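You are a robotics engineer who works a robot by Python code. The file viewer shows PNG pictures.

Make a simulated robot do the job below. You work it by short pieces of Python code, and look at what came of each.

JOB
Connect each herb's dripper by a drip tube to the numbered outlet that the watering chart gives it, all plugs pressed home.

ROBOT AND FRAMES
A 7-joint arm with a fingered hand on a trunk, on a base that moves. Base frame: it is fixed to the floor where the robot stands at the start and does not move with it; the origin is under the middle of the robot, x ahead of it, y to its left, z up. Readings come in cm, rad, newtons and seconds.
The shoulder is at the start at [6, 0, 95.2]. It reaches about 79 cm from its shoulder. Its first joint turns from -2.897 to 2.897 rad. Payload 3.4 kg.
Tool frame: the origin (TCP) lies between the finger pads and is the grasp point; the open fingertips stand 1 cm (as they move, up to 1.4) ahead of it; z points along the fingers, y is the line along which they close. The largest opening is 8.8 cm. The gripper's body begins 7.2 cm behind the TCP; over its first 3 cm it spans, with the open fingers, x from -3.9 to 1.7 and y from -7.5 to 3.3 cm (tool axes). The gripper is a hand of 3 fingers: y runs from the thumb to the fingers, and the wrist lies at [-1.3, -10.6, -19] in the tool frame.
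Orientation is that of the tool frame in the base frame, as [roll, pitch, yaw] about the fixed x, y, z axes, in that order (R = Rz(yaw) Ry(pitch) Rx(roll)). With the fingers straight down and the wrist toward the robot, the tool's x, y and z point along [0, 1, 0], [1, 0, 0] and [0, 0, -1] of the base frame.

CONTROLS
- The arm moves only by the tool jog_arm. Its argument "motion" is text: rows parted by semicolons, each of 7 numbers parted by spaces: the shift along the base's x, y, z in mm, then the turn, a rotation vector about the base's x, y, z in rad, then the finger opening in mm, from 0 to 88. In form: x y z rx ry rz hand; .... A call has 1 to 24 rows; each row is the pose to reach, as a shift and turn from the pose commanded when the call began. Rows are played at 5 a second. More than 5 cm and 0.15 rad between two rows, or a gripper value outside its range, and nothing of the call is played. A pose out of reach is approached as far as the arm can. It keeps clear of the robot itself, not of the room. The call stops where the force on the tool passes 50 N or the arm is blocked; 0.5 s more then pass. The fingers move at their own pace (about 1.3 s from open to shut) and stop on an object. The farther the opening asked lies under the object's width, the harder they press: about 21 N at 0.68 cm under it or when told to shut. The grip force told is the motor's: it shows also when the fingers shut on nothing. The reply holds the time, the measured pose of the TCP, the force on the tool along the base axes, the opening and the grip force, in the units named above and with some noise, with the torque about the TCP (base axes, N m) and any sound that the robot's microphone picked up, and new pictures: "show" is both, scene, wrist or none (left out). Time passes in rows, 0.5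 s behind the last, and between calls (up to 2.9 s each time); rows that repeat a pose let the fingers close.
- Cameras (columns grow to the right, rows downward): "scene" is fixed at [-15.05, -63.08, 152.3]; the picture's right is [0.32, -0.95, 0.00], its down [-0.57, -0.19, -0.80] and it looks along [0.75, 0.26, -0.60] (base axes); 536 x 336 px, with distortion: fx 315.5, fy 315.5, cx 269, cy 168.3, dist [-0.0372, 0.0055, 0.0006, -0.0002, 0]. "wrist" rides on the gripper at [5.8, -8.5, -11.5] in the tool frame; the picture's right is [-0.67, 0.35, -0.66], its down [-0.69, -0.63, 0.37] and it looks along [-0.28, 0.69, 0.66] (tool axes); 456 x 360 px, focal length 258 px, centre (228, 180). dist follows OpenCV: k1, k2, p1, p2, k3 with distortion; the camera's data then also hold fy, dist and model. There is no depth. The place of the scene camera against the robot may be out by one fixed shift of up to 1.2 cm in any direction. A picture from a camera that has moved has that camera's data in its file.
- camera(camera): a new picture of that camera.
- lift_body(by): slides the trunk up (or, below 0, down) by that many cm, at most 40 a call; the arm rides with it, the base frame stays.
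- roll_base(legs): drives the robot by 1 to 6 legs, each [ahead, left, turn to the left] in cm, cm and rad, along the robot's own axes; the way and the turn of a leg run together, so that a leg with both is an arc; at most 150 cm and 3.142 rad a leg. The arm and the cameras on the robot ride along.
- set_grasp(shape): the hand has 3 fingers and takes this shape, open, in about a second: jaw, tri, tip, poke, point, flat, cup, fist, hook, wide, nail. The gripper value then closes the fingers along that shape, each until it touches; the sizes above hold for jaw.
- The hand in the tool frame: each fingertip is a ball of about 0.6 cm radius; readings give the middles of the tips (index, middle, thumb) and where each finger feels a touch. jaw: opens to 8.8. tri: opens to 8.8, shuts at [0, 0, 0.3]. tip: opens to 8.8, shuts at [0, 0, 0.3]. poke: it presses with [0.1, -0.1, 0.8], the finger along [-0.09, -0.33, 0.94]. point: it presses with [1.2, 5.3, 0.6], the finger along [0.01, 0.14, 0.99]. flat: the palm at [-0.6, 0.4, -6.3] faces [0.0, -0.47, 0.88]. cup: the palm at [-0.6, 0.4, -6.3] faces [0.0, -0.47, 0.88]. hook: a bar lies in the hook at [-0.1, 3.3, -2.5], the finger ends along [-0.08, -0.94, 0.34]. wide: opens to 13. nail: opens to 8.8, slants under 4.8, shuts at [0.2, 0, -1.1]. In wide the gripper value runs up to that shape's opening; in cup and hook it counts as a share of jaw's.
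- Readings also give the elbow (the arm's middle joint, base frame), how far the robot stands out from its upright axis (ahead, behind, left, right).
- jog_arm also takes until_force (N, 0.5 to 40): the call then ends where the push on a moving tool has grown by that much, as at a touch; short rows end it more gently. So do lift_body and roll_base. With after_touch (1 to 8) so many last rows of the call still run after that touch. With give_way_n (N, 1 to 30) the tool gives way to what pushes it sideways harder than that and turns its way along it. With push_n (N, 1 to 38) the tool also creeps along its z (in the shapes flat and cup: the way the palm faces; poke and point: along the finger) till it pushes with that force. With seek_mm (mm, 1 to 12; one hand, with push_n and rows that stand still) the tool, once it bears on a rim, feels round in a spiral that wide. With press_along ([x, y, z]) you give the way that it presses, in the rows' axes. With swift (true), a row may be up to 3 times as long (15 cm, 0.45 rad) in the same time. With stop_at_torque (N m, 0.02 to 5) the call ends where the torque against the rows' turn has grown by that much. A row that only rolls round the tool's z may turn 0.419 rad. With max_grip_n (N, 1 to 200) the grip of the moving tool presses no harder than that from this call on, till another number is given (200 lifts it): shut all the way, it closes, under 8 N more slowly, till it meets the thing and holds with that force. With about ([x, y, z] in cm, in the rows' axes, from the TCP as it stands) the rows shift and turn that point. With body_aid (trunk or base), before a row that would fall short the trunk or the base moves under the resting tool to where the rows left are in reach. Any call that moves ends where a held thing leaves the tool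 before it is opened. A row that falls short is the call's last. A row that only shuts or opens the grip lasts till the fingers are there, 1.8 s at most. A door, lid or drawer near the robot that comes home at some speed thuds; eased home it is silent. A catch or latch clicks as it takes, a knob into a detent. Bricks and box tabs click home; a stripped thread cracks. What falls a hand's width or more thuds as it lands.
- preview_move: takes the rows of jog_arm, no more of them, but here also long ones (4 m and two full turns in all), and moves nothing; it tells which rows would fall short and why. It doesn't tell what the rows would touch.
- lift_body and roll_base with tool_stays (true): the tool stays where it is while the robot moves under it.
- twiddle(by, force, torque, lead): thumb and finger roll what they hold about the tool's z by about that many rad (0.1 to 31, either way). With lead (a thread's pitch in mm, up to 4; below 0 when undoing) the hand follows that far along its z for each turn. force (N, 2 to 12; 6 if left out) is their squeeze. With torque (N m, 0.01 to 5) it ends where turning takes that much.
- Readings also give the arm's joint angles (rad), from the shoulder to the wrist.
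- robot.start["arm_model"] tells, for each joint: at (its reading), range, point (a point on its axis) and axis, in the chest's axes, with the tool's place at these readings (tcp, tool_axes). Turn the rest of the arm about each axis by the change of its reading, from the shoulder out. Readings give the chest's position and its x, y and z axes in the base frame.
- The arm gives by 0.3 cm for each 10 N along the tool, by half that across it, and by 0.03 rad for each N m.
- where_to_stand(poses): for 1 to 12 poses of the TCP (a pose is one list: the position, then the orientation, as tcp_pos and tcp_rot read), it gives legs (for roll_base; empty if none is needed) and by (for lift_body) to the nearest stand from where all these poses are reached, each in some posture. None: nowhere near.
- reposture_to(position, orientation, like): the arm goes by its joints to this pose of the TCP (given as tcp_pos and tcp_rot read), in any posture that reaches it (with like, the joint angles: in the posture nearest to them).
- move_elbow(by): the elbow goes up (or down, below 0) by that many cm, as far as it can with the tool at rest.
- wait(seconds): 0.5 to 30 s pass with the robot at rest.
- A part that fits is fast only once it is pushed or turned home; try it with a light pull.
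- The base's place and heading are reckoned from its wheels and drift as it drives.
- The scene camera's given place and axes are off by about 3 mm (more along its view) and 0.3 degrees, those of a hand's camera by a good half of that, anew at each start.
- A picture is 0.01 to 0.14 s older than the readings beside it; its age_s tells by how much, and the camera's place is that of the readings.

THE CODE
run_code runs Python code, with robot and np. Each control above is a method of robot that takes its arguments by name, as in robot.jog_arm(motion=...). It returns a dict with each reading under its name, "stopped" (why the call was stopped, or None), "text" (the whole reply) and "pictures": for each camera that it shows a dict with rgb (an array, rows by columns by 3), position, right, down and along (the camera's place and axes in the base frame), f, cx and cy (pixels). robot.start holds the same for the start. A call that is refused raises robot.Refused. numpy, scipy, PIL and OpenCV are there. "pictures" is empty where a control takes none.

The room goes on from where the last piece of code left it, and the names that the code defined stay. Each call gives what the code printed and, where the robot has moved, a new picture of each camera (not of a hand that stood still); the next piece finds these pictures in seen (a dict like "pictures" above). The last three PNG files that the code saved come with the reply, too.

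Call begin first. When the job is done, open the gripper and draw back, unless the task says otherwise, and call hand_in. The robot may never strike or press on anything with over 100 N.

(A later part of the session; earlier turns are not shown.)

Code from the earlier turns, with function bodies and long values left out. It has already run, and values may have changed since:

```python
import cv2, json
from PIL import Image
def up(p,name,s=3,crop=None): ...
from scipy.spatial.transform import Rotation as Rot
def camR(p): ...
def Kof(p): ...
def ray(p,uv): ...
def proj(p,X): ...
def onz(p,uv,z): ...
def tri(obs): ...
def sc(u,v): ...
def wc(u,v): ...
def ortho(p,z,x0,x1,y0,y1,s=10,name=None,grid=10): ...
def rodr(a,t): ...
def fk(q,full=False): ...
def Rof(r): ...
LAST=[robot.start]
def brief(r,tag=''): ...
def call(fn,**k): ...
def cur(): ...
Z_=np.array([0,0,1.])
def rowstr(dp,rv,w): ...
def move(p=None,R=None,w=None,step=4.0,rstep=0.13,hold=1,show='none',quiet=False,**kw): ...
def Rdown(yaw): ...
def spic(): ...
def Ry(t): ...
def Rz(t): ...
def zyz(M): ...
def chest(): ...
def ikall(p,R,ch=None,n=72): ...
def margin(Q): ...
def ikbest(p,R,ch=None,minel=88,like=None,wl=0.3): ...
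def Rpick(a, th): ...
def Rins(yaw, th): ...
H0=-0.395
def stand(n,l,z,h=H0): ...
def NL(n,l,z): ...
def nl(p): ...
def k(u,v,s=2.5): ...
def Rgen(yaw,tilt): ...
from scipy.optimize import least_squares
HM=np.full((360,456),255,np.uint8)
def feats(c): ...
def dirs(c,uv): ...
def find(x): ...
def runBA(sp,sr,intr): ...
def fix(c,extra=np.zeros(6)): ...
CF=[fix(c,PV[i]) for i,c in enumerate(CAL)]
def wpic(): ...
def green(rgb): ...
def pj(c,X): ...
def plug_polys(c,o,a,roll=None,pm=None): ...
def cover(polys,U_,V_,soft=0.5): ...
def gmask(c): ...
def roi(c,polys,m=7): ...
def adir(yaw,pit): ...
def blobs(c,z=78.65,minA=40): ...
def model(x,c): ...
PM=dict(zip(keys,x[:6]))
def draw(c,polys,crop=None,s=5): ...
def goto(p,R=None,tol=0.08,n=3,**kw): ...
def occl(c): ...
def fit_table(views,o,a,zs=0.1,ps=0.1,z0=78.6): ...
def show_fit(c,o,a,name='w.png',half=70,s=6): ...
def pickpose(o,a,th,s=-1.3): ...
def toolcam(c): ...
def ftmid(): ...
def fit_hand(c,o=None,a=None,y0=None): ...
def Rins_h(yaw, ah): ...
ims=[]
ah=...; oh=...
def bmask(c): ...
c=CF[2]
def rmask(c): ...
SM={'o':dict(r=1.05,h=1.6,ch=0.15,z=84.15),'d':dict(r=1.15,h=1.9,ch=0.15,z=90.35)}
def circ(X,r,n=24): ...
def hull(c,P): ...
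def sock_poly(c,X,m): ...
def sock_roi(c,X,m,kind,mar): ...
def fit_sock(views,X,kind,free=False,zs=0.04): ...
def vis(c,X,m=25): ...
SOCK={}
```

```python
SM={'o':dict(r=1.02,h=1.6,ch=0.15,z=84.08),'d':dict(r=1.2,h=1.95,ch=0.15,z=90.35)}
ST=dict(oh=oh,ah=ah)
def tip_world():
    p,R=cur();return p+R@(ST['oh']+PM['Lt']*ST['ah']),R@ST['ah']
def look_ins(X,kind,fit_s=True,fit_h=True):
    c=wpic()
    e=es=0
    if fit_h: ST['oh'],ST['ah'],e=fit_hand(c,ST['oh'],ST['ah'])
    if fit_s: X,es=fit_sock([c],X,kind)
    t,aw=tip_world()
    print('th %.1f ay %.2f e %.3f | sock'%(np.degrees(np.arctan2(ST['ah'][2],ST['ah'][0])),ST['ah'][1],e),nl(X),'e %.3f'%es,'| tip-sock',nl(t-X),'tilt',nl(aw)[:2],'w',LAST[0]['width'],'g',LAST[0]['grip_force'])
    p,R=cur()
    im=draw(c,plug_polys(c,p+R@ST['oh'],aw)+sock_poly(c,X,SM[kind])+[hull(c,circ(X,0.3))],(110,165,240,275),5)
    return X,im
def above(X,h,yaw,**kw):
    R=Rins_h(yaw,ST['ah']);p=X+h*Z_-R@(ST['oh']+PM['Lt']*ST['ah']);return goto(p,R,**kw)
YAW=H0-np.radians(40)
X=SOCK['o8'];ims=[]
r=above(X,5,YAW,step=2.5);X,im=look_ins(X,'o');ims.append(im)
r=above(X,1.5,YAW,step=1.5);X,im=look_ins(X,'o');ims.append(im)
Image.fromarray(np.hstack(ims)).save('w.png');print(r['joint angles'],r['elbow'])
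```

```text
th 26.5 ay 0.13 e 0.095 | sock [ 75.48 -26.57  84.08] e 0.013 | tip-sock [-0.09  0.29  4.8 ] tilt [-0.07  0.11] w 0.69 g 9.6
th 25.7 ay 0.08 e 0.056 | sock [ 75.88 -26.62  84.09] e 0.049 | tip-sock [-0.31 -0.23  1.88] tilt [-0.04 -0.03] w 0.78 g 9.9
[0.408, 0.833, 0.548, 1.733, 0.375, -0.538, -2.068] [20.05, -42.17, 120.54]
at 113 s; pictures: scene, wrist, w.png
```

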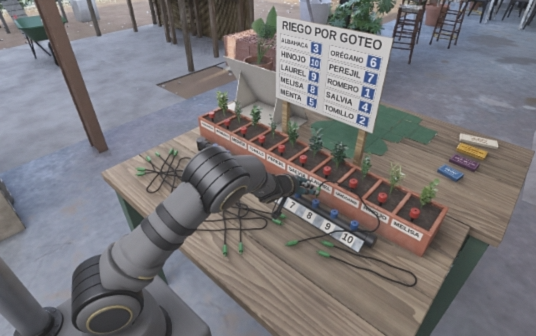

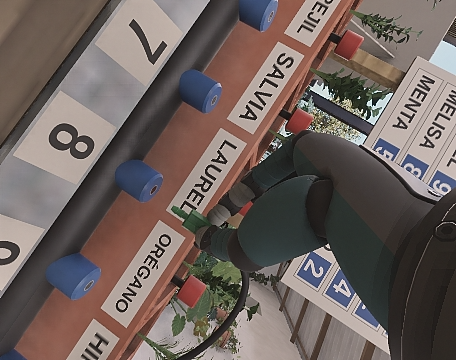

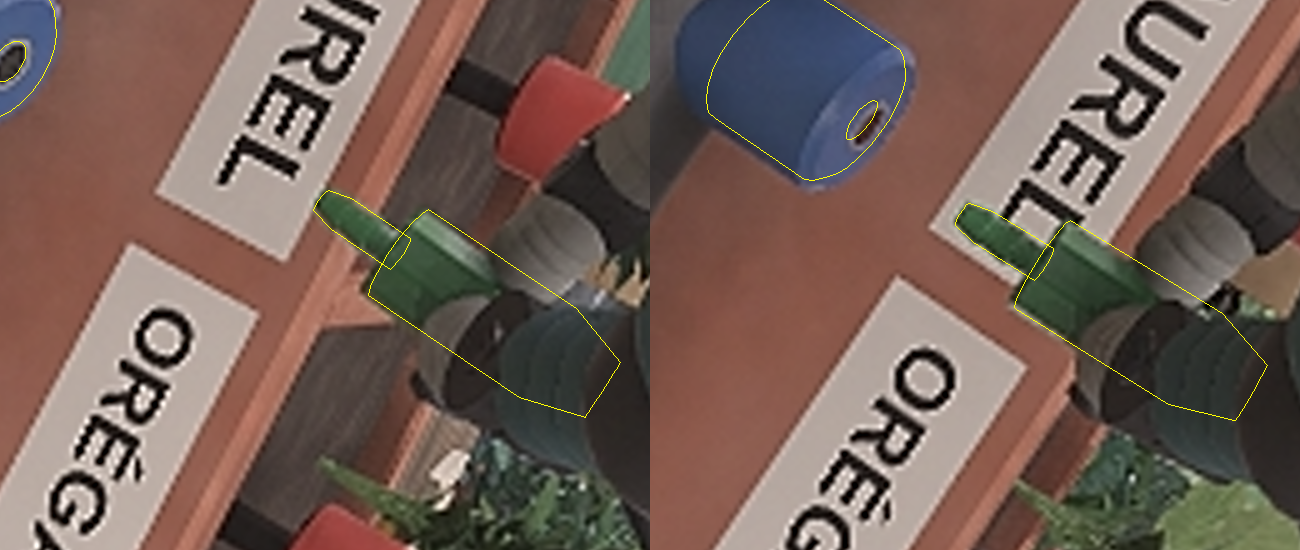

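```python
def bmask(c):
    f=c['rgb'].astype(float);return np.clip(((f[...,2]-f[...,0])/(f[...,2]+20)+0.0)/0.2,0,1)*(f[...,2]>f[...,1]*1.08)
for i in (6,7,8,9):
    X=SOCK['o%d'%i];vs=[c for c in CF if vis(c,X) and np.linalg.norm(c['position']-X)<40]
    x,e=fit_sock(vs,X,'o',True);print(i,len(vs),nl(x[:3]),x[3:],round(e,3))
X=SOCK['o8'];ims=[]
_,im=look_ins(X,'o');ims.append(im)
r=above(X,0.5,YAW,step=0.7);_,im=look_ins(X,'o');ims.append(im)
Image.fromarray(np.hstack(ims)).save('w.png')
```

```text
6 10 [ 75.87 -12.64  84.1 ] [1.05 1.11] 0.031
7 10 [ 75.79 -19.63  84.08] [1.08 0.96] 0.035
8 5 [ 75.63 -26.65  84.09] [1.06 1.4 ] 0.021
9 5 [ 75.5  -33.67  84.1 ] [1.07 1.35] 0.02
th 26.4 ay 0.09 e 0.054 | sock [ 76.04 -26.64  84.1 ] e 0.047 | tip-sock [-0.42 -0.23  1.87] tilt [-0.03 -0.03] w 0.78 g 9.9
th 28.2 ay 0.11 e 0.077 | sock [ 75.26 -26.55  84.09] e 0.031 | tip-sock [0.16 0.02 0.36] tilt [ 0.04 -0.  ] w 0.76 g 9.1
at 115 s; pictures: scene, wrist, w.png
```

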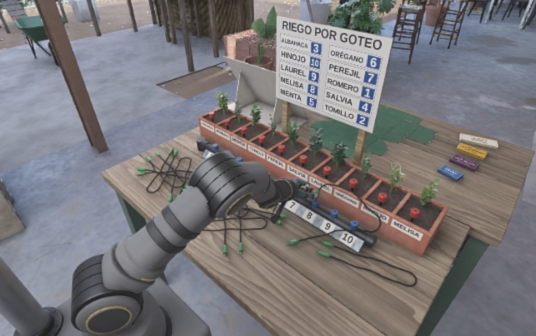

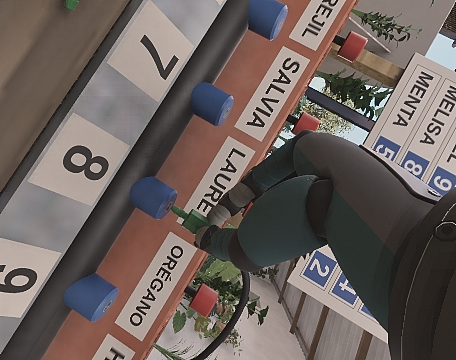

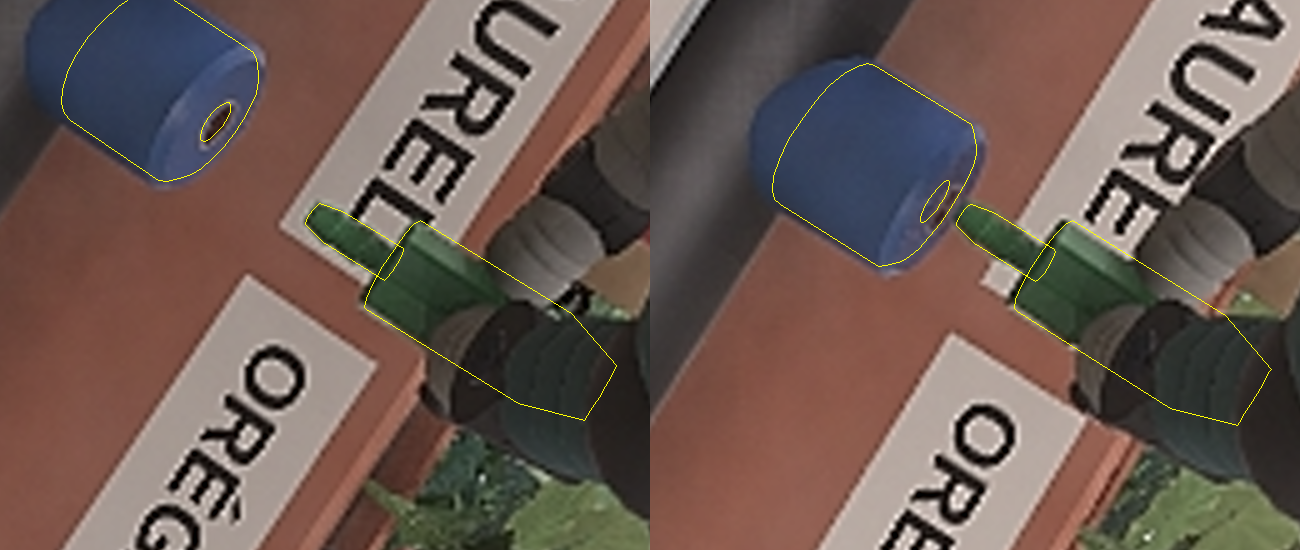

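```python
X=NL(75.6,-26.6,84.08);ims=[]
t,aw=tip_world();d=X-t;d[2]=0
r=goto(cur()[0]+d,tol=0.05);print(nl(tip_world()[0]-X))
_,im=look_ins(X,'o',False,False);ims.append(im)
r=move(cur()[0]-[0,0,1.8],step=0.12,until_force=4,hold=0);print(r['text'])
_,im=look_ins(X,'o',False,False);ims.append(im)
Image.fromarray(np.hstack(ims)).save('w.png')
```

```text
move t=116 tcp [59.32, -53.16, 87.3] rot [-2.945, 1.1, 2.216] F [0.1, 0.3, -0.2] w 0.01 g 8.4 STOP:stopped in row 2: the held thing left the tool; the commanded pose is now the measured one
[-0.15  0.09  0.35]
th 28.2 ay 0.11 e 0.000 | sock [ 75.61 -26.6   84.08] e 0.000 | tip-sock [-0.15  0.09  0.35] tilt [ 0.04 -0.  ] w 0.01 g 8.4
move t=119 tcp [59.44, -53.26, 85.59] rot [-2.945, 1.1, 2.216] F [0.4, -0.4, -0.5] w 0.01 g 21.6 
time_s: 119.0
tcp_pos: [59.44, -53.26, 85.59]
tcp_rot: [-2.945, 1.1, 2.216]
wrist_force: [0.4, -0.4, -0.5]
moment: [-0.02, 0.02, 0.03]
width: 0.01
grip_force: 21.6
shape: tip
fingertips: [[0.45, -1.07, -0.28], [-0.71, -0.04, -4.7], [-0.41, 0.76, -0.25]]
joint angles: [0.419, 0.941, 0.559, 1.705, 0.265, -0.616, -1.988]
elbow: [21.05, -43.63, 118.22]
joints allow a turn about the tool's z of: [2.618, -0.524]
trunk travel left (down, up): [-52.4, 6.6]
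robot x, y, heading: [-1.99, -25.94, -0.394]
stands out: [68.2, 27.9, 27.1, 27.5]
chest position: [-1.43, -25.95, 105.12]
chest axes: [[0.9239, -0.3826, 0.0], [0.3826, 0.9239, -0.0004], [0.0002, 0.0004, 1.0]]
th 28.2 ay 0.11 e 0.000 | sock [ 75.61 -26.6   84.08] e 0.000 | tip-sock [ 0.    0.05 -1.36] tilt [ 0.04 -0.  ] w 0.01 g 21.6
at 119 s; pictures: scene, wrist, w.png
```

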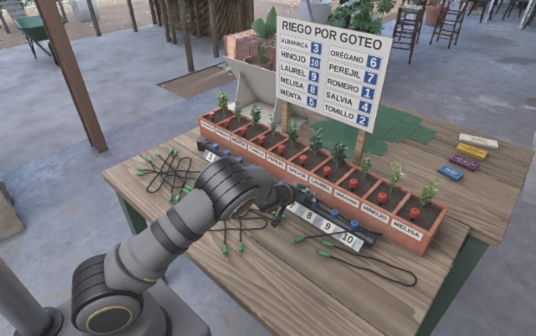

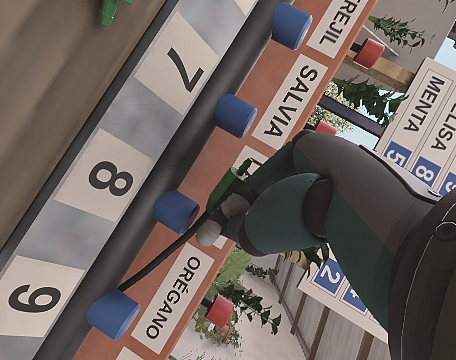

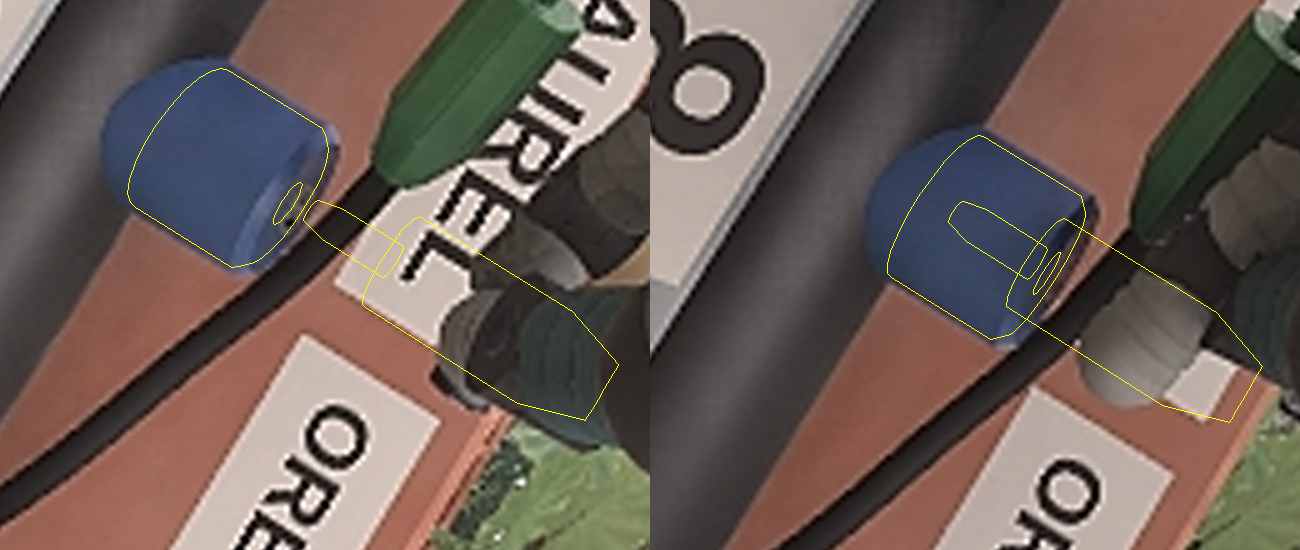

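```python
r=move(cur()[0]+[0,0,2],w=26,step=1)
r=move(NL(68,-28,96),Rgen(20,-10))
c=wpic();up(c,'w.png',3)
up(spic(),'s.png',5,(220,160,440,300))
```

```text
move t=122 tcp [59.34, -53.14, 87.58] rot [-2.945, 1.1, 2.216] F [0.9, 0.9, 0.0] w 2.56 g 0.2 
move t=125 tcp [52.01, -52.1, 95.99] rot [3.141, 0.173, 1.527] F [0.0, -0.4, 0.3] w 2.65 g 0.1
at 125 s; pictures: scene, wrist, w.png, s.png
```

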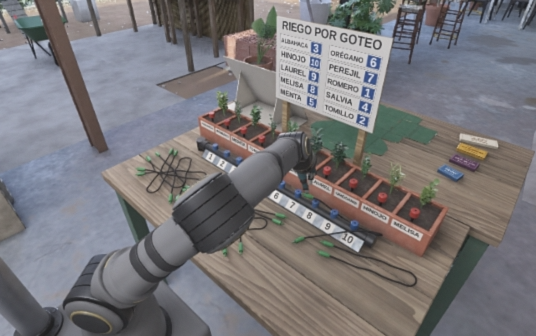

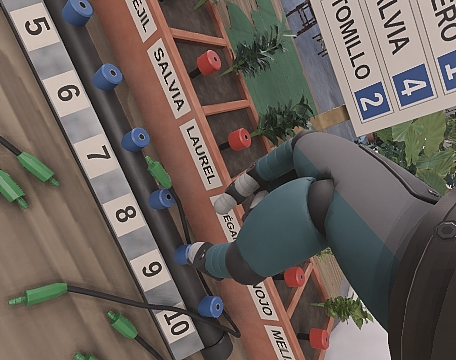

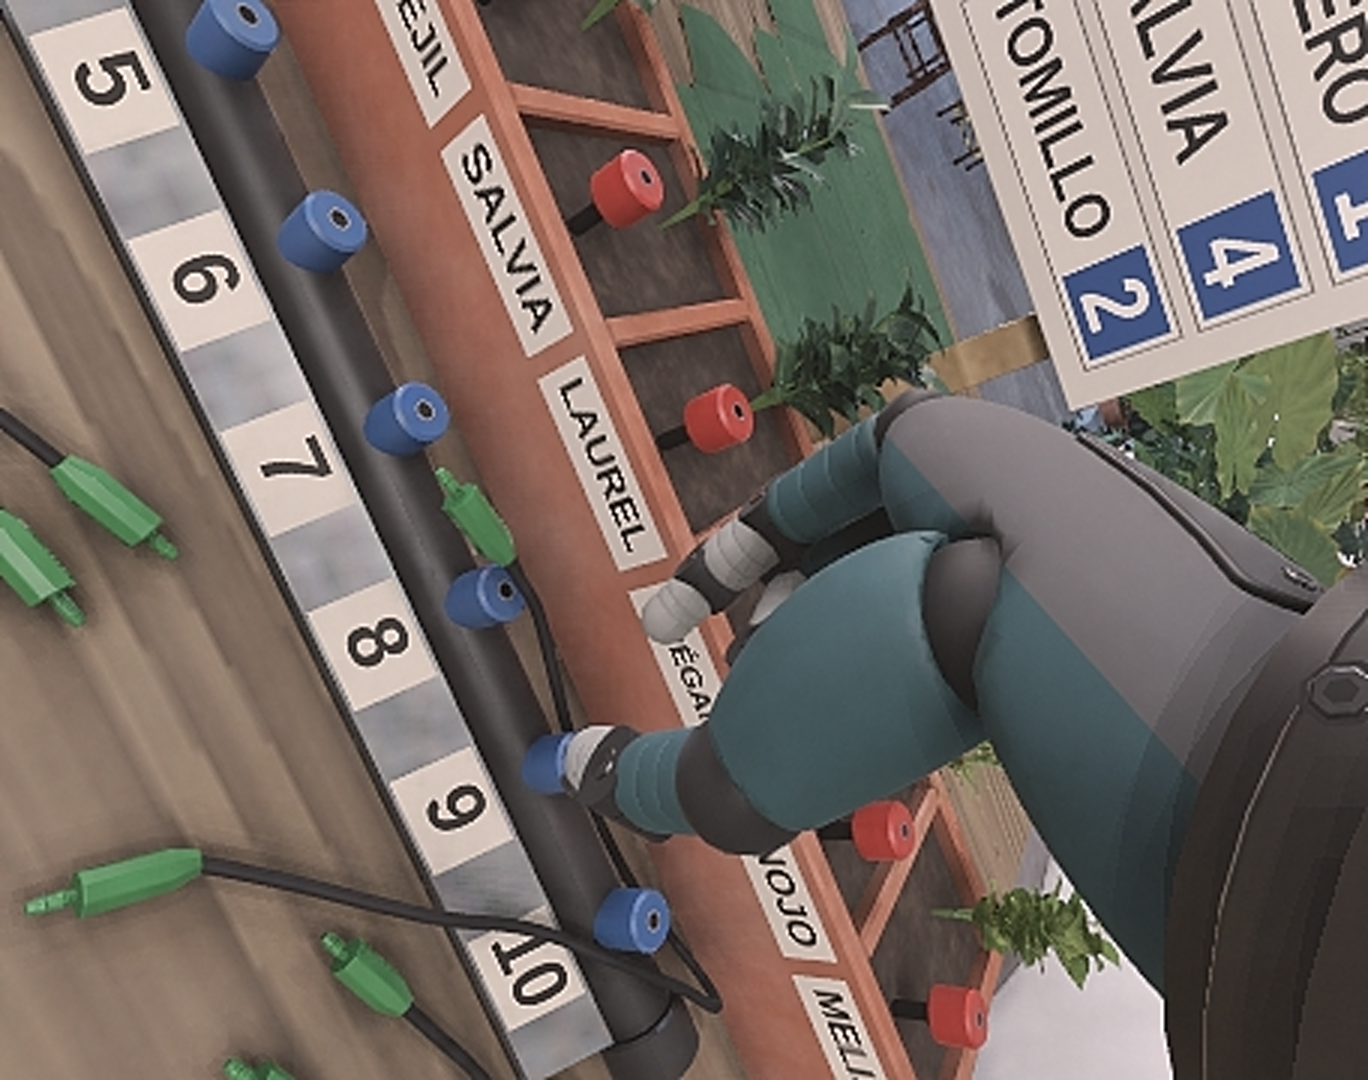

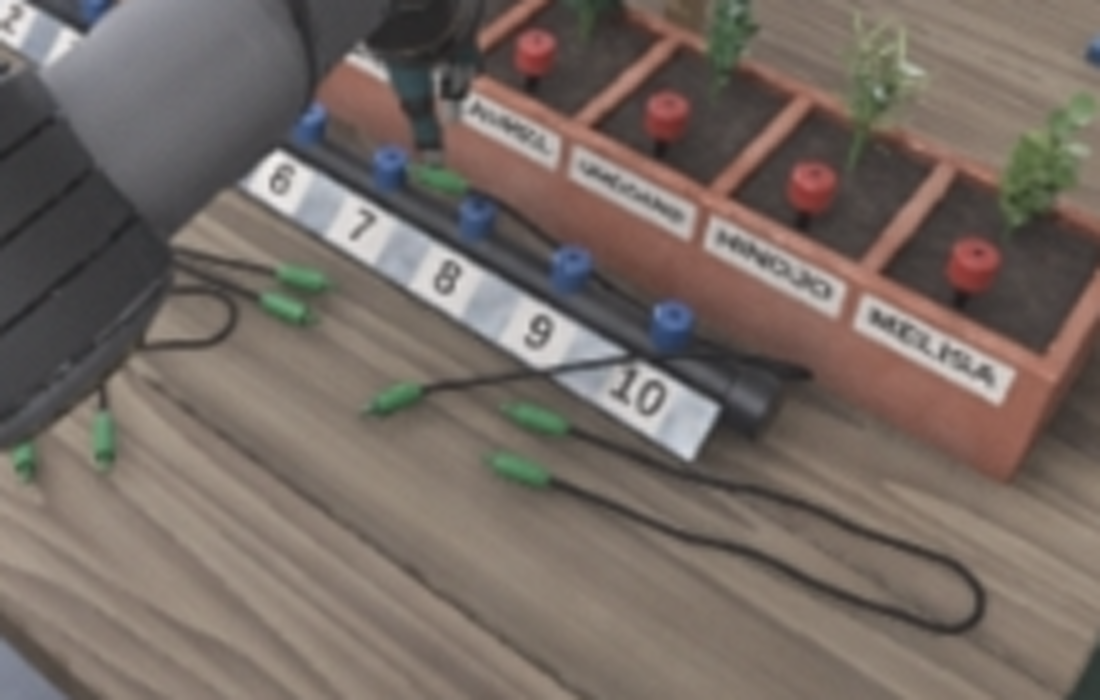

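```python
class Halt(Exception): pass
def chk(r):
    if r['stopped']: raise Halt(r['stopped'])
    return r
def hand(tag=''):
    r=LAST[0];print(tag,'z %.2f'%r['tcp_pos'][2],'w',r['width'],'g',r['grip_force'],'tips',r['fingertips'],'touch',r.get('touch'),'mF',r.get('mean force'))
def inhand(tag='',o=None,a=None,half=40,s=5):
    c=wpic();oh,ah,e=fit_hand(c,ST['oh'] if o is None else o,ST['ah'] if a is None else a);ST['oh'],ST['ah']=oh,ah
    d=ftmid()-oh;up_=np.array([ah[2],0,-ah[0]])
    print(tag,'th %.1f ay %.2f e %.3f off %.2f s %.2f'%(np.degrees(np.arctan2(ah[2],ah[0])),ah[1],e,d@up_,d@ah),'w',LAST[0]['width'],'g',LAST[0]['grip_force'])
    return draw(toolcam(c),plug_polys(toolcam(c),oh,ah),(160,185,250,265),s)
o=np.array([44.2,-58.6,78.6]);a=np.array([0.1,1,0]);a/=np.linalg.norm(a)
R=Rpick(a,0)
r=chk(goto(o-3.5*a+[0,0,4],R,w=22))
c=wpic();print(blobs(c));o,a,e=fit_table([c],o,a);print(o,a,e);show_fit(c,o,a);
```

```text
off by 5.13 time_s: 127.5
tcp_pos: [46.15, -59.36, 86.29]
tcp_rot: [3.132, 0.055, 1.464]
wrist_force: [0.5, 0.2, 0.3]
moment: [0.01, 0.01, 0.0]
width: 2.39
grip_force: 0.1
shape: tip
fingertips: [[0.12, 1.68, 0.3
[{'c': array([ 54.96, -43.38,  78.65]), 'a': array([-0.07, -1.  , -0.  ]), 'len': np.float64(4.3736809719023055), 'A': np.int32(910), 'uv': array([45.53, 37.76])}, {'c': array([ 52.15, -43.48,  78.65]), 'a': array([-0.33, -0.94, -0.  ]), 'len': np.float64(4.191803140411174), 'A': np.int32(904), 'uv': array([17.11, 52.58])}, {'c': array([ 47.02, -51.37,  78.65]), 'a': array([ 0.73, -0.68, -0.  ]), 'len': np.float64(4.241580180643437), 'A': np.int32(966), 'uv': array([ 68.61, 175.39])}, {'c': array([ 48.32, -59.87,  78.65]), 'a': array([0.07, 1.  , 0.  ]), 'len': np.float64(4.343992077185995), 'A': np.int32(581), 'uv': array([169.65, 228.83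])}, {'c': array([ 44.36, -59.43,  78.65]), 'a': array([0.09, 1.  , 0.  ]), 'len': np.float64(4.332435116691675), 'A': np.int32(801), 'uv': array([142.64, 269.19])}]
[ 44.5  -58.36  78.59] [0.09 1.   0.04] 0.014130128284031263
at 127 s; pictures: scene, wrist, w.png
```

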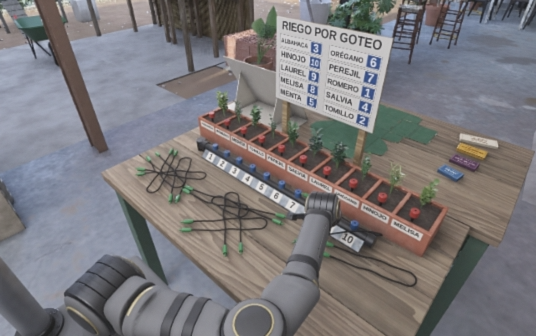

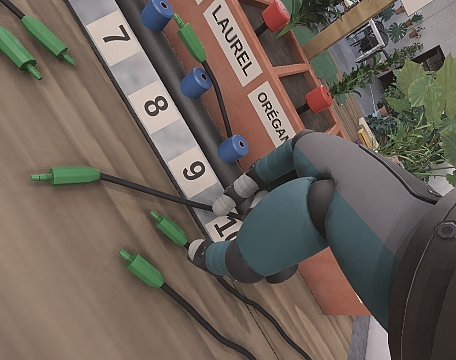

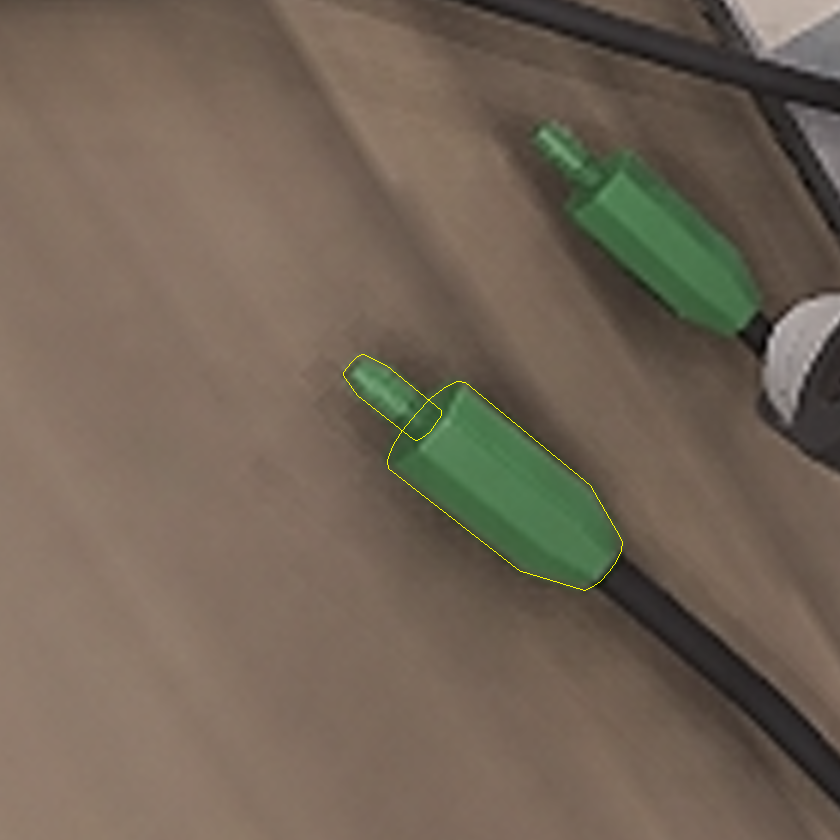

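```python
print(LAST[0]['text'])
```

```text
time_s: 127.5
tcp_pos: [46.15, -59.36, 86.29]
tcp_rot: [3.132, 0.055, 1.464]
wrist_force: [0.5, 0.2, 0.3]
moment: [0.01, 0.01, 0.0]
width: 2.39
grip_force: 0.1
shape: tip
fingertips: [[0.12, 1.68, 0.32], [-0.79, -0.3, -4.01], [-0.07, -1.79, 0.31]]
joint angles: [1.3, 1.499, 1.531, 1.681, 1.506, -0.876, -3.018]
elbow: [4.5, -54.48, 106.35]
out of reach, approached as far as the arm can: row 4 (row 4: joint 7 at its end (1 is at the shoulder); short by 1.3 cm and 0.035 rad)
joints allow a turn about the tool's z of: [2.618, 0.0]
trunk travel left (down, up): [-52.4, 6.6]
robot x, y, heading: [-1.99, -25.94, -0.394]
stands out: [60.4, 27.9, 27.1, 30.4]
chest position: [-1.51, -26.06, 104.74]
chest axes: [[0.9239, -0.3826, 0.0002], [0.3826, 0.9239, 0.0], [-0.0002, 0.0, 1.0]]
at 127 s; pictures: none, as the robot has not moved
```

```python
def qnow(): return np.array(LAST[0]['joint angles'])
def good_q(p,R,ch=None,s6=0,like=None,wl=0.05):
    Q,EL,d=ikall(p,R,ch)
    if len(Q)==0: return None,-9
    m=margin(Q);s=np.minimum(m,0.7)+0.02*(EL[:,2]-EL[:,2].max())-0.1*np.abs(Q[:,2])-0.05*np.abs(Q[:,4])-10*(m<0.03)
    if s6: s=s-5*(np.sign(Q[:,5])!=s6)
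    if like is not None: s=s-wl*np.linalg.norm(Q-like,axis=1)
    i=np.argmax(s);return Q[i],m[i]
def repost(p,R,q=None):
    if q is None: q,m=good_q(p,R)
    r=call('reposture_to',position=[float(x) for x in p],orientation=[float(x) for x in Rot.from_matrix(R).as_euler('xyz')],like=[float(x) for x in q]);brief(r,'repost');print(r['joint angles'],r['elbow']);return r
R=Rpick(a,0);print(good_q(o,R))
r=chk(move([42,-58,98]))
r=chk(repost(np.array([42,-58,98]),R))
def pinchpose(o,a,th,s=-1.3,bz=0.28):
    R=Rpick(a,th);b=o+s*a;return b-R@[0,0,bz],R
p,R=pinchpose(o,a,0)
r=chk(goto(p+[0,0,2.5],R,w=24))
c=wpic();o,a,e=fit_table([c],o,a);print(o,a,e)
p,R=pinchpose(o,a,0)
r=chk(goto(p+[0,0,0.8],R));hand('over')
r=move(p-[0,0,0.5],R,step=0.1,until_force=2.5,hold=0);hand('touch')
r=call('wait',seconds=0.5);hand('wait')
up(wpic(),'w.png',7,(150,180,270,280))
```

```text
(array([ 0.42,  0.8 ,  0.02,  1.7 ,  1.28,  0.41, -1.86]), np.float64(0.8674639308802368))
move t=129 tcp [44.02, -58.56, 92.24] rot [3.13, 0.057, 1.455] F [-0.1, 0.7, -0.2] w 2.39 g 0.0 
  off by 6.13 time_s: 129.0
tcp_pos: [44.02, -58.56, 92.24]
tcp_rot: [3.13, 0.057, 1.455]
wrist_force: [-0.1, 0.7, -0.2]
moment: [0.0, -0.02, 0.0]
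width: 2.39
grip_force: 0.0
shape: tip
fingertips: [[0.12, 1.68, 0.
repost t=132 tcp [42.05, -57.99, 97.95] rot [-3.14, 0.0, 1.488] F [-0.1, -0.3, -0.2] w 2.39 g 0.0 
[0.517, 0.33, 0.087, 1.733, 0.646, 0.689, -1.176] [11.32, -37.05, 128.87]
[ 44.68 -58.54  78.6 ] [0.05 1.   0.05] 0.017257286911344427
over z 79.60 w 2.55 g 0.1 tips [[-0.07, 1.83, 0.33], [-0.79, -0.3, -4.01], [-0.01, -1.93, 0.26]] touch None mF None
move t=140 tcp [44.72, -59.86, 78.94] rot [-3.139, -0.004, 1.516] F [0.7, -0.7, 0.7] w 2.59 g 0.0 STOP:stopped in row 9: the force on the tool changed by as much as was asked; the commanded pose now lies on the row's line, as far along as the tool got
touch z 78.94 w 2.59 g 0.0 tips [[0.09, 1.76, 0.25], [-0.79, -0.3, -4.01], [-0.01, -1.93, 0.26]] touch [[0.23, 1.92, 0.99], None, None] mF None
wait z 79.12 w 2.27 g 0.1 tips [[0.12, 1.83, 0.41], [-0.79, -0.3, -4.01], [-0.01, -1.93, 0.26]] touch [[0.34, 2.02, 1.12], None, None] mF [0.06, 0.55, 1.81]
at 140 s; pictures: scene, wrist, w.png
```

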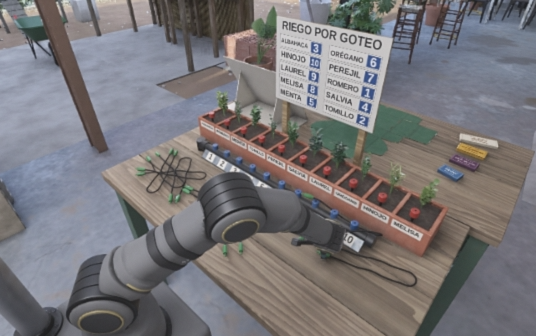

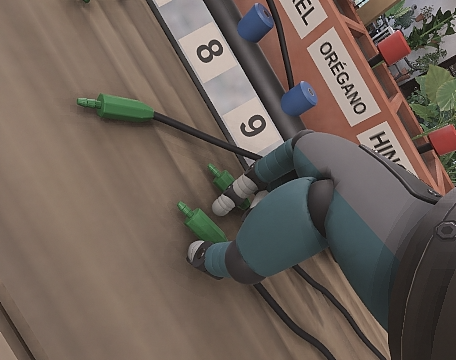

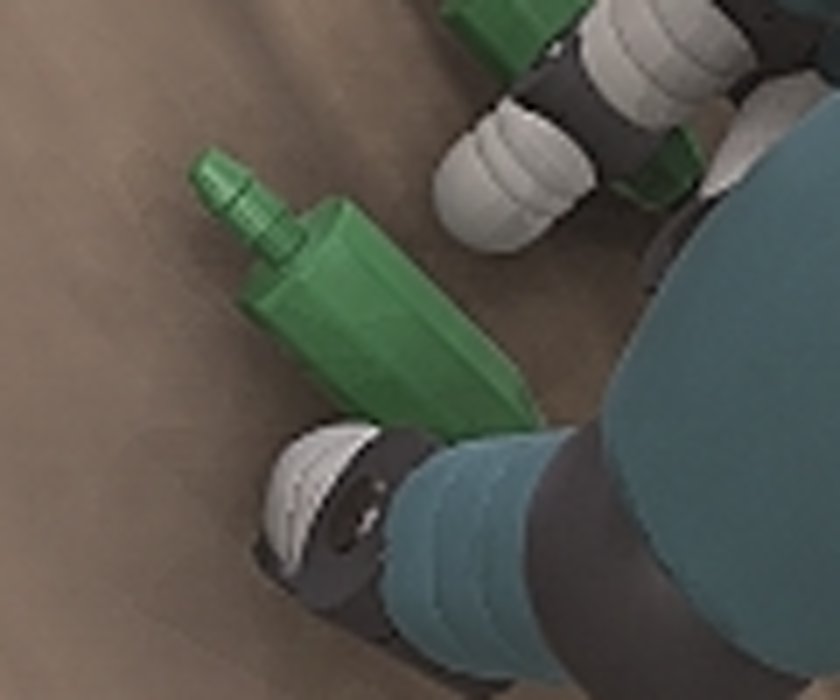

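```python
r=chk(move(cur()[0]-[0,0,0.08],w=0,hold=6));hand('shut')
ims=[inhand('shut',np.array([1.3,0,0.45]),np.array([1.,0,0]))]
r=chk(move(cur()[0]+[0,0,1.5],step=0.5,hold=3));hand('lift')
ims.append(inhand('lift'))
r=call('wait',seconds=5);hand('w');ims.append(inhand('wait'))
Image.fromarray(np.hstack(ims)).save('w.png')
```

```text
move t=143 tcp [44.72, -60.01, 79.01] rot [-3.139, -0.004, 1.516] F [-1.1, -1.2, 1.6] w 0.59 g 21.7 
shut z 79.01 w 0.59 g 21.7 tips [[0.09, 0.57, 0.32], [-0.66, -0.2, -4.95], [-0.06, -1.02, 0.18]] touch [[0.16, 0.5, 0.27], None, [-0.04, -0.75, 0.22]] mF [0.72, -0.28, 2.43]
shut th -3.5 ay -0.08 e 0.014 off -0.06 s -1.62 w 0.59 g 21.7
move t=144 tcp [44.84, -59.96, 80.48] rot [-3.137, -0.004, 1.516] F [-0.1, 0.3, -0.8] w 0.58 g 20.8 
lift z 80.48 w 0.58 g 20.8 tips [[0.09, 0.57, 0.32], [-0.68, -0.06, -4.87], [-0.02, -1.03, 0.21]] touch [[0.09, 0.54, 0.25], None, [0.04, -0.72, 0.16]] mF [0.01, -0.27, 0.13]
lift th -4.6 ay -0.07 e 0.010 off 0.28 s -1.39 w 0.58 g 20.8
w z 80.48 w 0.58 g 20.9 tips [[0.08, 0.74, 0.35], [-0.68, -0.06, -4.87], [-0.16, -0.88, 0.15]] touch [[0.07, 0.46, 0.29], None, [-0.09, -0.73, 0.21]] mF [-0.06, 0.02, -0.08]
wait th 0.1 ay -0.13 e 0.022 off 0.46 s -1.33 w 0.58 g 20.9
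at 149 s; pictures: scene, wrist, w.png
```

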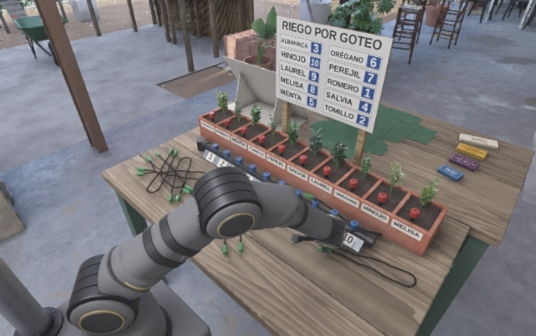

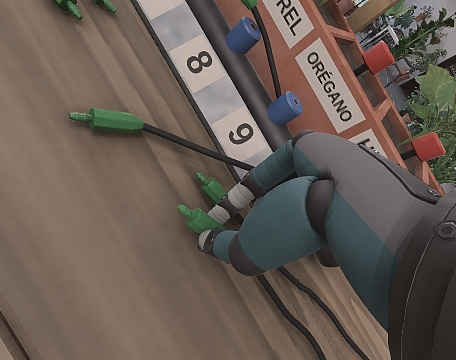

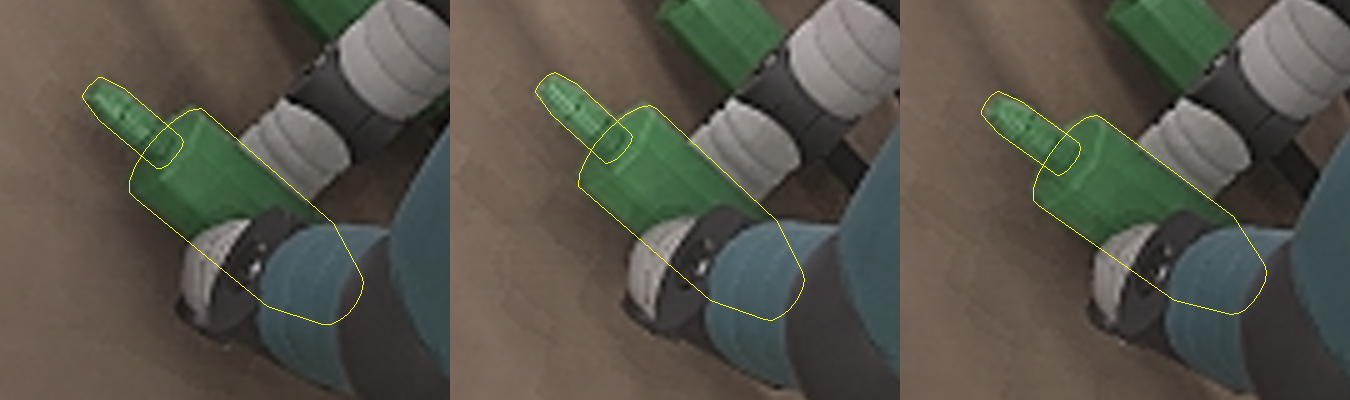

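```python
def pivot(R1,pt,dp=np.zeros(3),**kw):
    p0,R0=cur();b=p0+R0@pt;return move(b+dp-R1@pt,R1,**kw)
ims=[]
r=chk(pivot(Rpick(a,np.radians(45)),np.array([0,0,.28]),np.array([0,0,-0.8]),max_grip_n=3,rstep=0.1));hand('pivot')
ims.append(inhand('piv',np.array([1.0,-.1,1.2]),np.array([.8,0,.6])))
r=chk(move(max_grip_n=200,hold=3));hand('sq');ims.append(inhand('sq'))
Image.fromarray(np.hstack(ims)).save('w.png')
```

```text
move t=152 tcp [44.69, -60.02, 79.51] rot [3.135, -0.786, 1.526] F [-0.1, 0.5, 0.2] w 0.73 g 3.0 
pivot z 79.51 w 0.73 g 3.0 tips [[0.18, 0.83, 0.34], [-0.67, -0.29, -4.51], [0.15, -1.09, 0.2]] touch [[0.11, 0.49, 0.25], None, [0.07, -0.68, 0.17]] mF None
piv th 30.4 ay 0.11 e 0.017 off 0.20 s -1.39 w 0.73 g 3.0
move t=153 tcp [44.71, -60.03, 79.51] rot [3.134, -0.784, 1.529] F [-1.2, 0.2, -0.2] w 0.43 g 21.7 
sq z 79.51 w 0.43 g 21.7 tips [[0.11, 0.76, 0.41], [-0.73, -0.31, -4.79], [-0.21, -0.89, 0.17]] touch [[0.08, 0.48, 0.32], None, [-0.09, -0.61, 0.17]] mF [-0.05, 0.21, -0.2]
sq th 38.0 ay -0.06 e 0.009 off 0.13 s -1.45 w 0.43 g 21.7
at 153 s; pictures: scene, wrist, w.png
```

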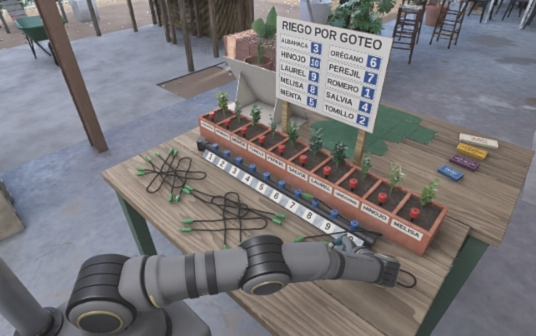

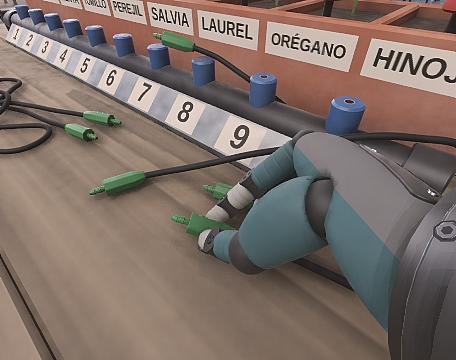

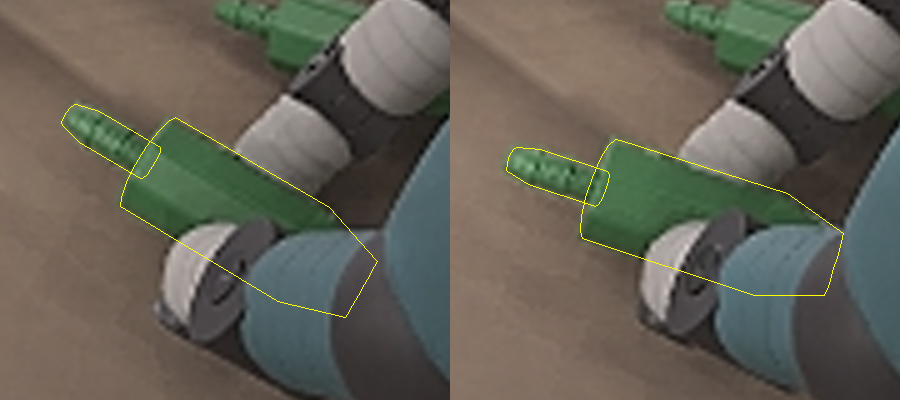

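```python
ims=[]
r=chk(move(cur()[0]+[-1,0,7],step=2.5));ims.append(inhand('up'))
R=Rins(H0-np.radians(70),np.radians(40))
r=chk(move(np.array([42,-61,87]),R,rstep=0.14));hand('rot');ims.append(inhand('rot'))
for i in range(4):
    r=call('wait',seconds=4);hand();ims.append(inhand('w%d'%i))
Image.fromarray(np.vstack([np.hstack(ims[:3]),np.hstack(ims[3:6])])).save('w.png')
```

```text
move t=154 tcp [43.64, -59.85, 86.49] rot [3.134, -0.784, 1.528] F [-0.4, 0.6, 0.6] w 0.42 g 20.3 
up th 34.3 ay -0.00 e 0.009 off -0.01 s -1.23 w 0.42 g 20.3
move t=157 tcp [42.02, -61.16, 86.9] rot [3.141, 0.871, 1.525] F [-0.7, 0.0, 0.6] w 0.41 g 21.2 
rot z 86.90 w 0.41 g 21.2 tips [[0.11, 0.76, 0.41], [-0.72, -0.14, -4.92], [-0.24, -0.83, 0.13]] touch [[-0.02, 0.56, 0.22], None, [-0.13, -0.55, 0.21]] mF None
rot th 44.4 ay -0.12 e 0.031 off -0.11 s -1.15 w 0.41 g 21.2
 z 86.90 w 0.0 g 20.9 tips [[0.44, -1.54, -0.52], [-0.71, -0.1, -4.82], [-0.33, 0.9, -0.37]] touch None mF [-0.12, -0.13, -0.04]
w0 th 98.6 ay -0.02 e 0.031 off 1.00 s 1.72 w 0.0 g 20.9
 z 86.90 w 0.0 g 21.3 tips [[0.44, -1.54, -0.52], [-0.71, -0.1, -4.82], [-0.33, 0.9, -0.37]] touch None mF [-0.08, 0.11, -0.06]
w1 th 98.9 ay -0.04 e 0.038 off 1.06 s 2.06 w 0.0 g 21.3
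 z 86.89 w 0.0 g 21.5 tips [[0.44, -1.54, -0.52], [-0.71, -0.1, -4.82], [-0.33, 0.9, -0.37]] touch None mF [-0.07, -0.07, 0.02]
w2 th 95.7 ay -0.03 e 0.036 off 0.90 s 2.11 w 0.0 g 21.5
 z 86.90 w 0.0 g 21.1 tips [[0.57, -1.62, -0.46], [-0.71, -0.1, -4.82], [-0.33, 0.9, -0.37]] touch None mF [-0.04, 0.06, 0.08]
w3 th 96.0 ay -0.04 e 0.036 off 0.91 s 2.18 w 0.0 g 21.1
at 174 s; pictures: scene, wrist, w.png
```

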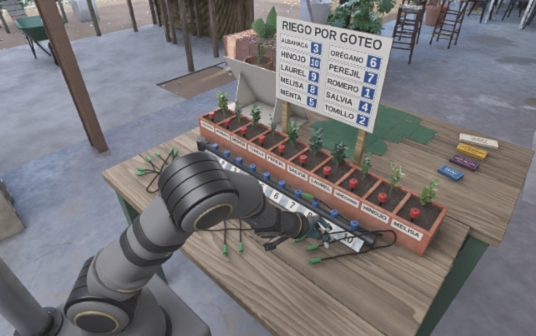

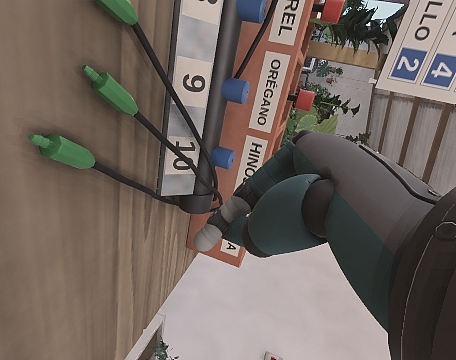

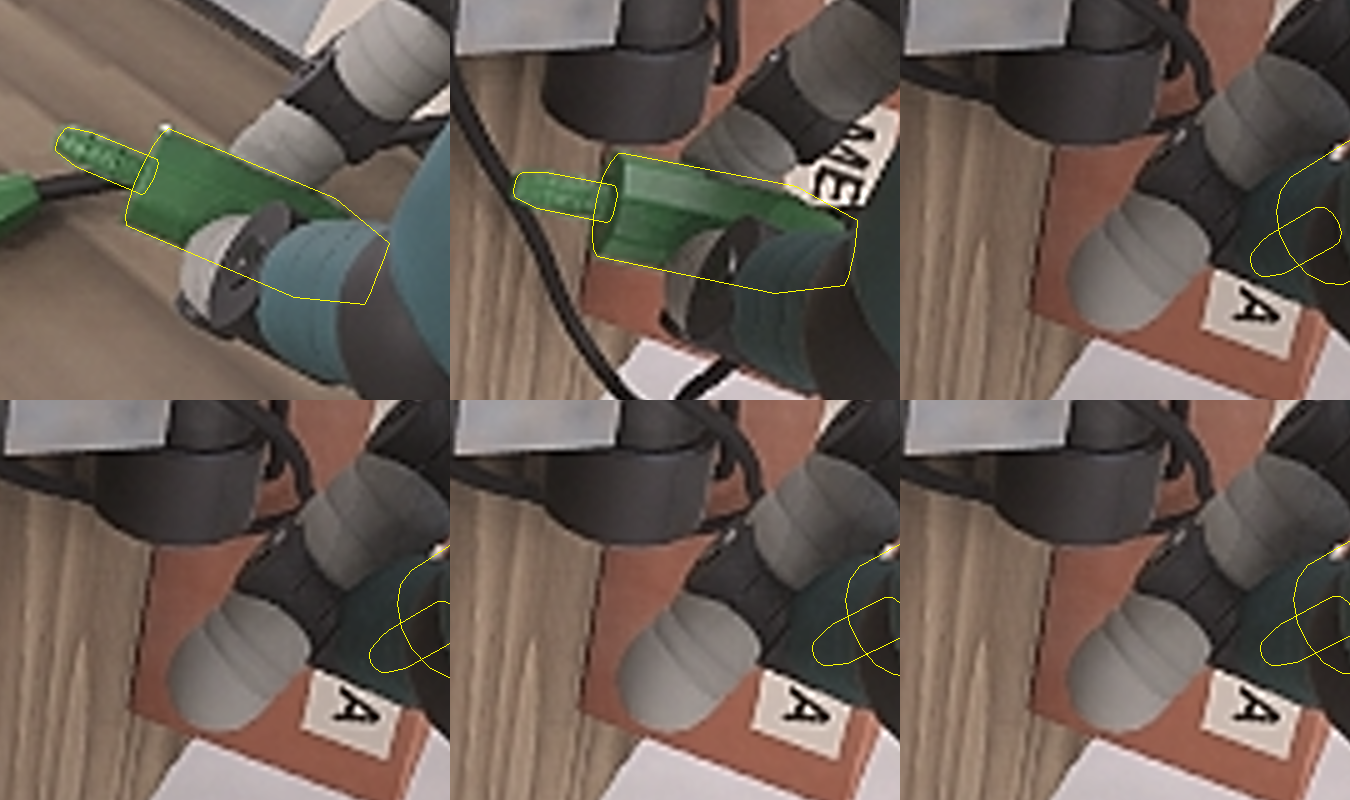

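```python
r=move(cur()[0]+[0,0,6],w=26)
r=call('set_grasp',shape='tri')
R=Rpick(np.array([-0.1,1,0]),0)
r=repost(np.array([42,-58,92]),R)
r=move(np.array([42,-60,87]),R,w=24)
c=wpic();up(c,'w.png',2.5)
for b in blobs(c): print(b)
up(spic(),'s.png',5,(220,160,440,300))
```

```text
move t=176 tcp [42.14, -61.14, 93.09] rot [3.141, 0.87, 1.524] F [0.3, 0.0, -0.2] w 2.36 g 0.2 
repost t=179 tcp [41.94, -58.07, 91.97] rot [3.14, -0.002, 1.67] F [1.1, 0.1, -0.9] w 8.27 g 0.2 
[0.506, 0.483, 0.044, 1.719, 0.817, 0.714, -1.536] [13.75, -39.8, 126.37]
move t=180 tcp [41.98, -59.98, 87.03] rot [3.14, -0.002, 1.67] F [-0.8, -0.8, -0.1] w 3.05 g 10.0 
{'c': array([ 55.02, -43.51,  78.65]), 'a': array([-0.09, -1.  , -0.  ]), 'len': np.float64(4.426552107031565), 'A': np.int32(444), 'uv': array([118.56,  47.7 ])}
{'c': array([ 52.18, -43.31,  78.65]), 'a': array([-0.24, -0.97, -0.  ]), 'len': np.float64(4.378568400791725), 'A': np.int32(496), 'uv': array([95.69, 51.53])}
{'c': array([ 47.31, -51.65,  78.65]), 'a': array([-0.77,  0.64,  0.  ]), 'len': np.float64(4.287674158872342), 'A': np.int32(532), 'uv': array([121.79, 142.59])}
{'c': array([ 45.55, -56.16,  78.65]), 'a': array([-0.6,  0.8,  0. ]), 'len': np.float64(4.424527913909975), 'A': np.int32(571), 'uv': array([144.46, 191.58])}
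{'c': array([ 41.18, -57.59,  78.65]), 'a': array([-0.56,  0.83,  0.  ]), 'len': np.float64(4.3024137672833955), 'A': np.int32(754), 'uv': array([120.56, 238.98])}
at 180 s; pictures: scene, wrist, w.png, s.png
```

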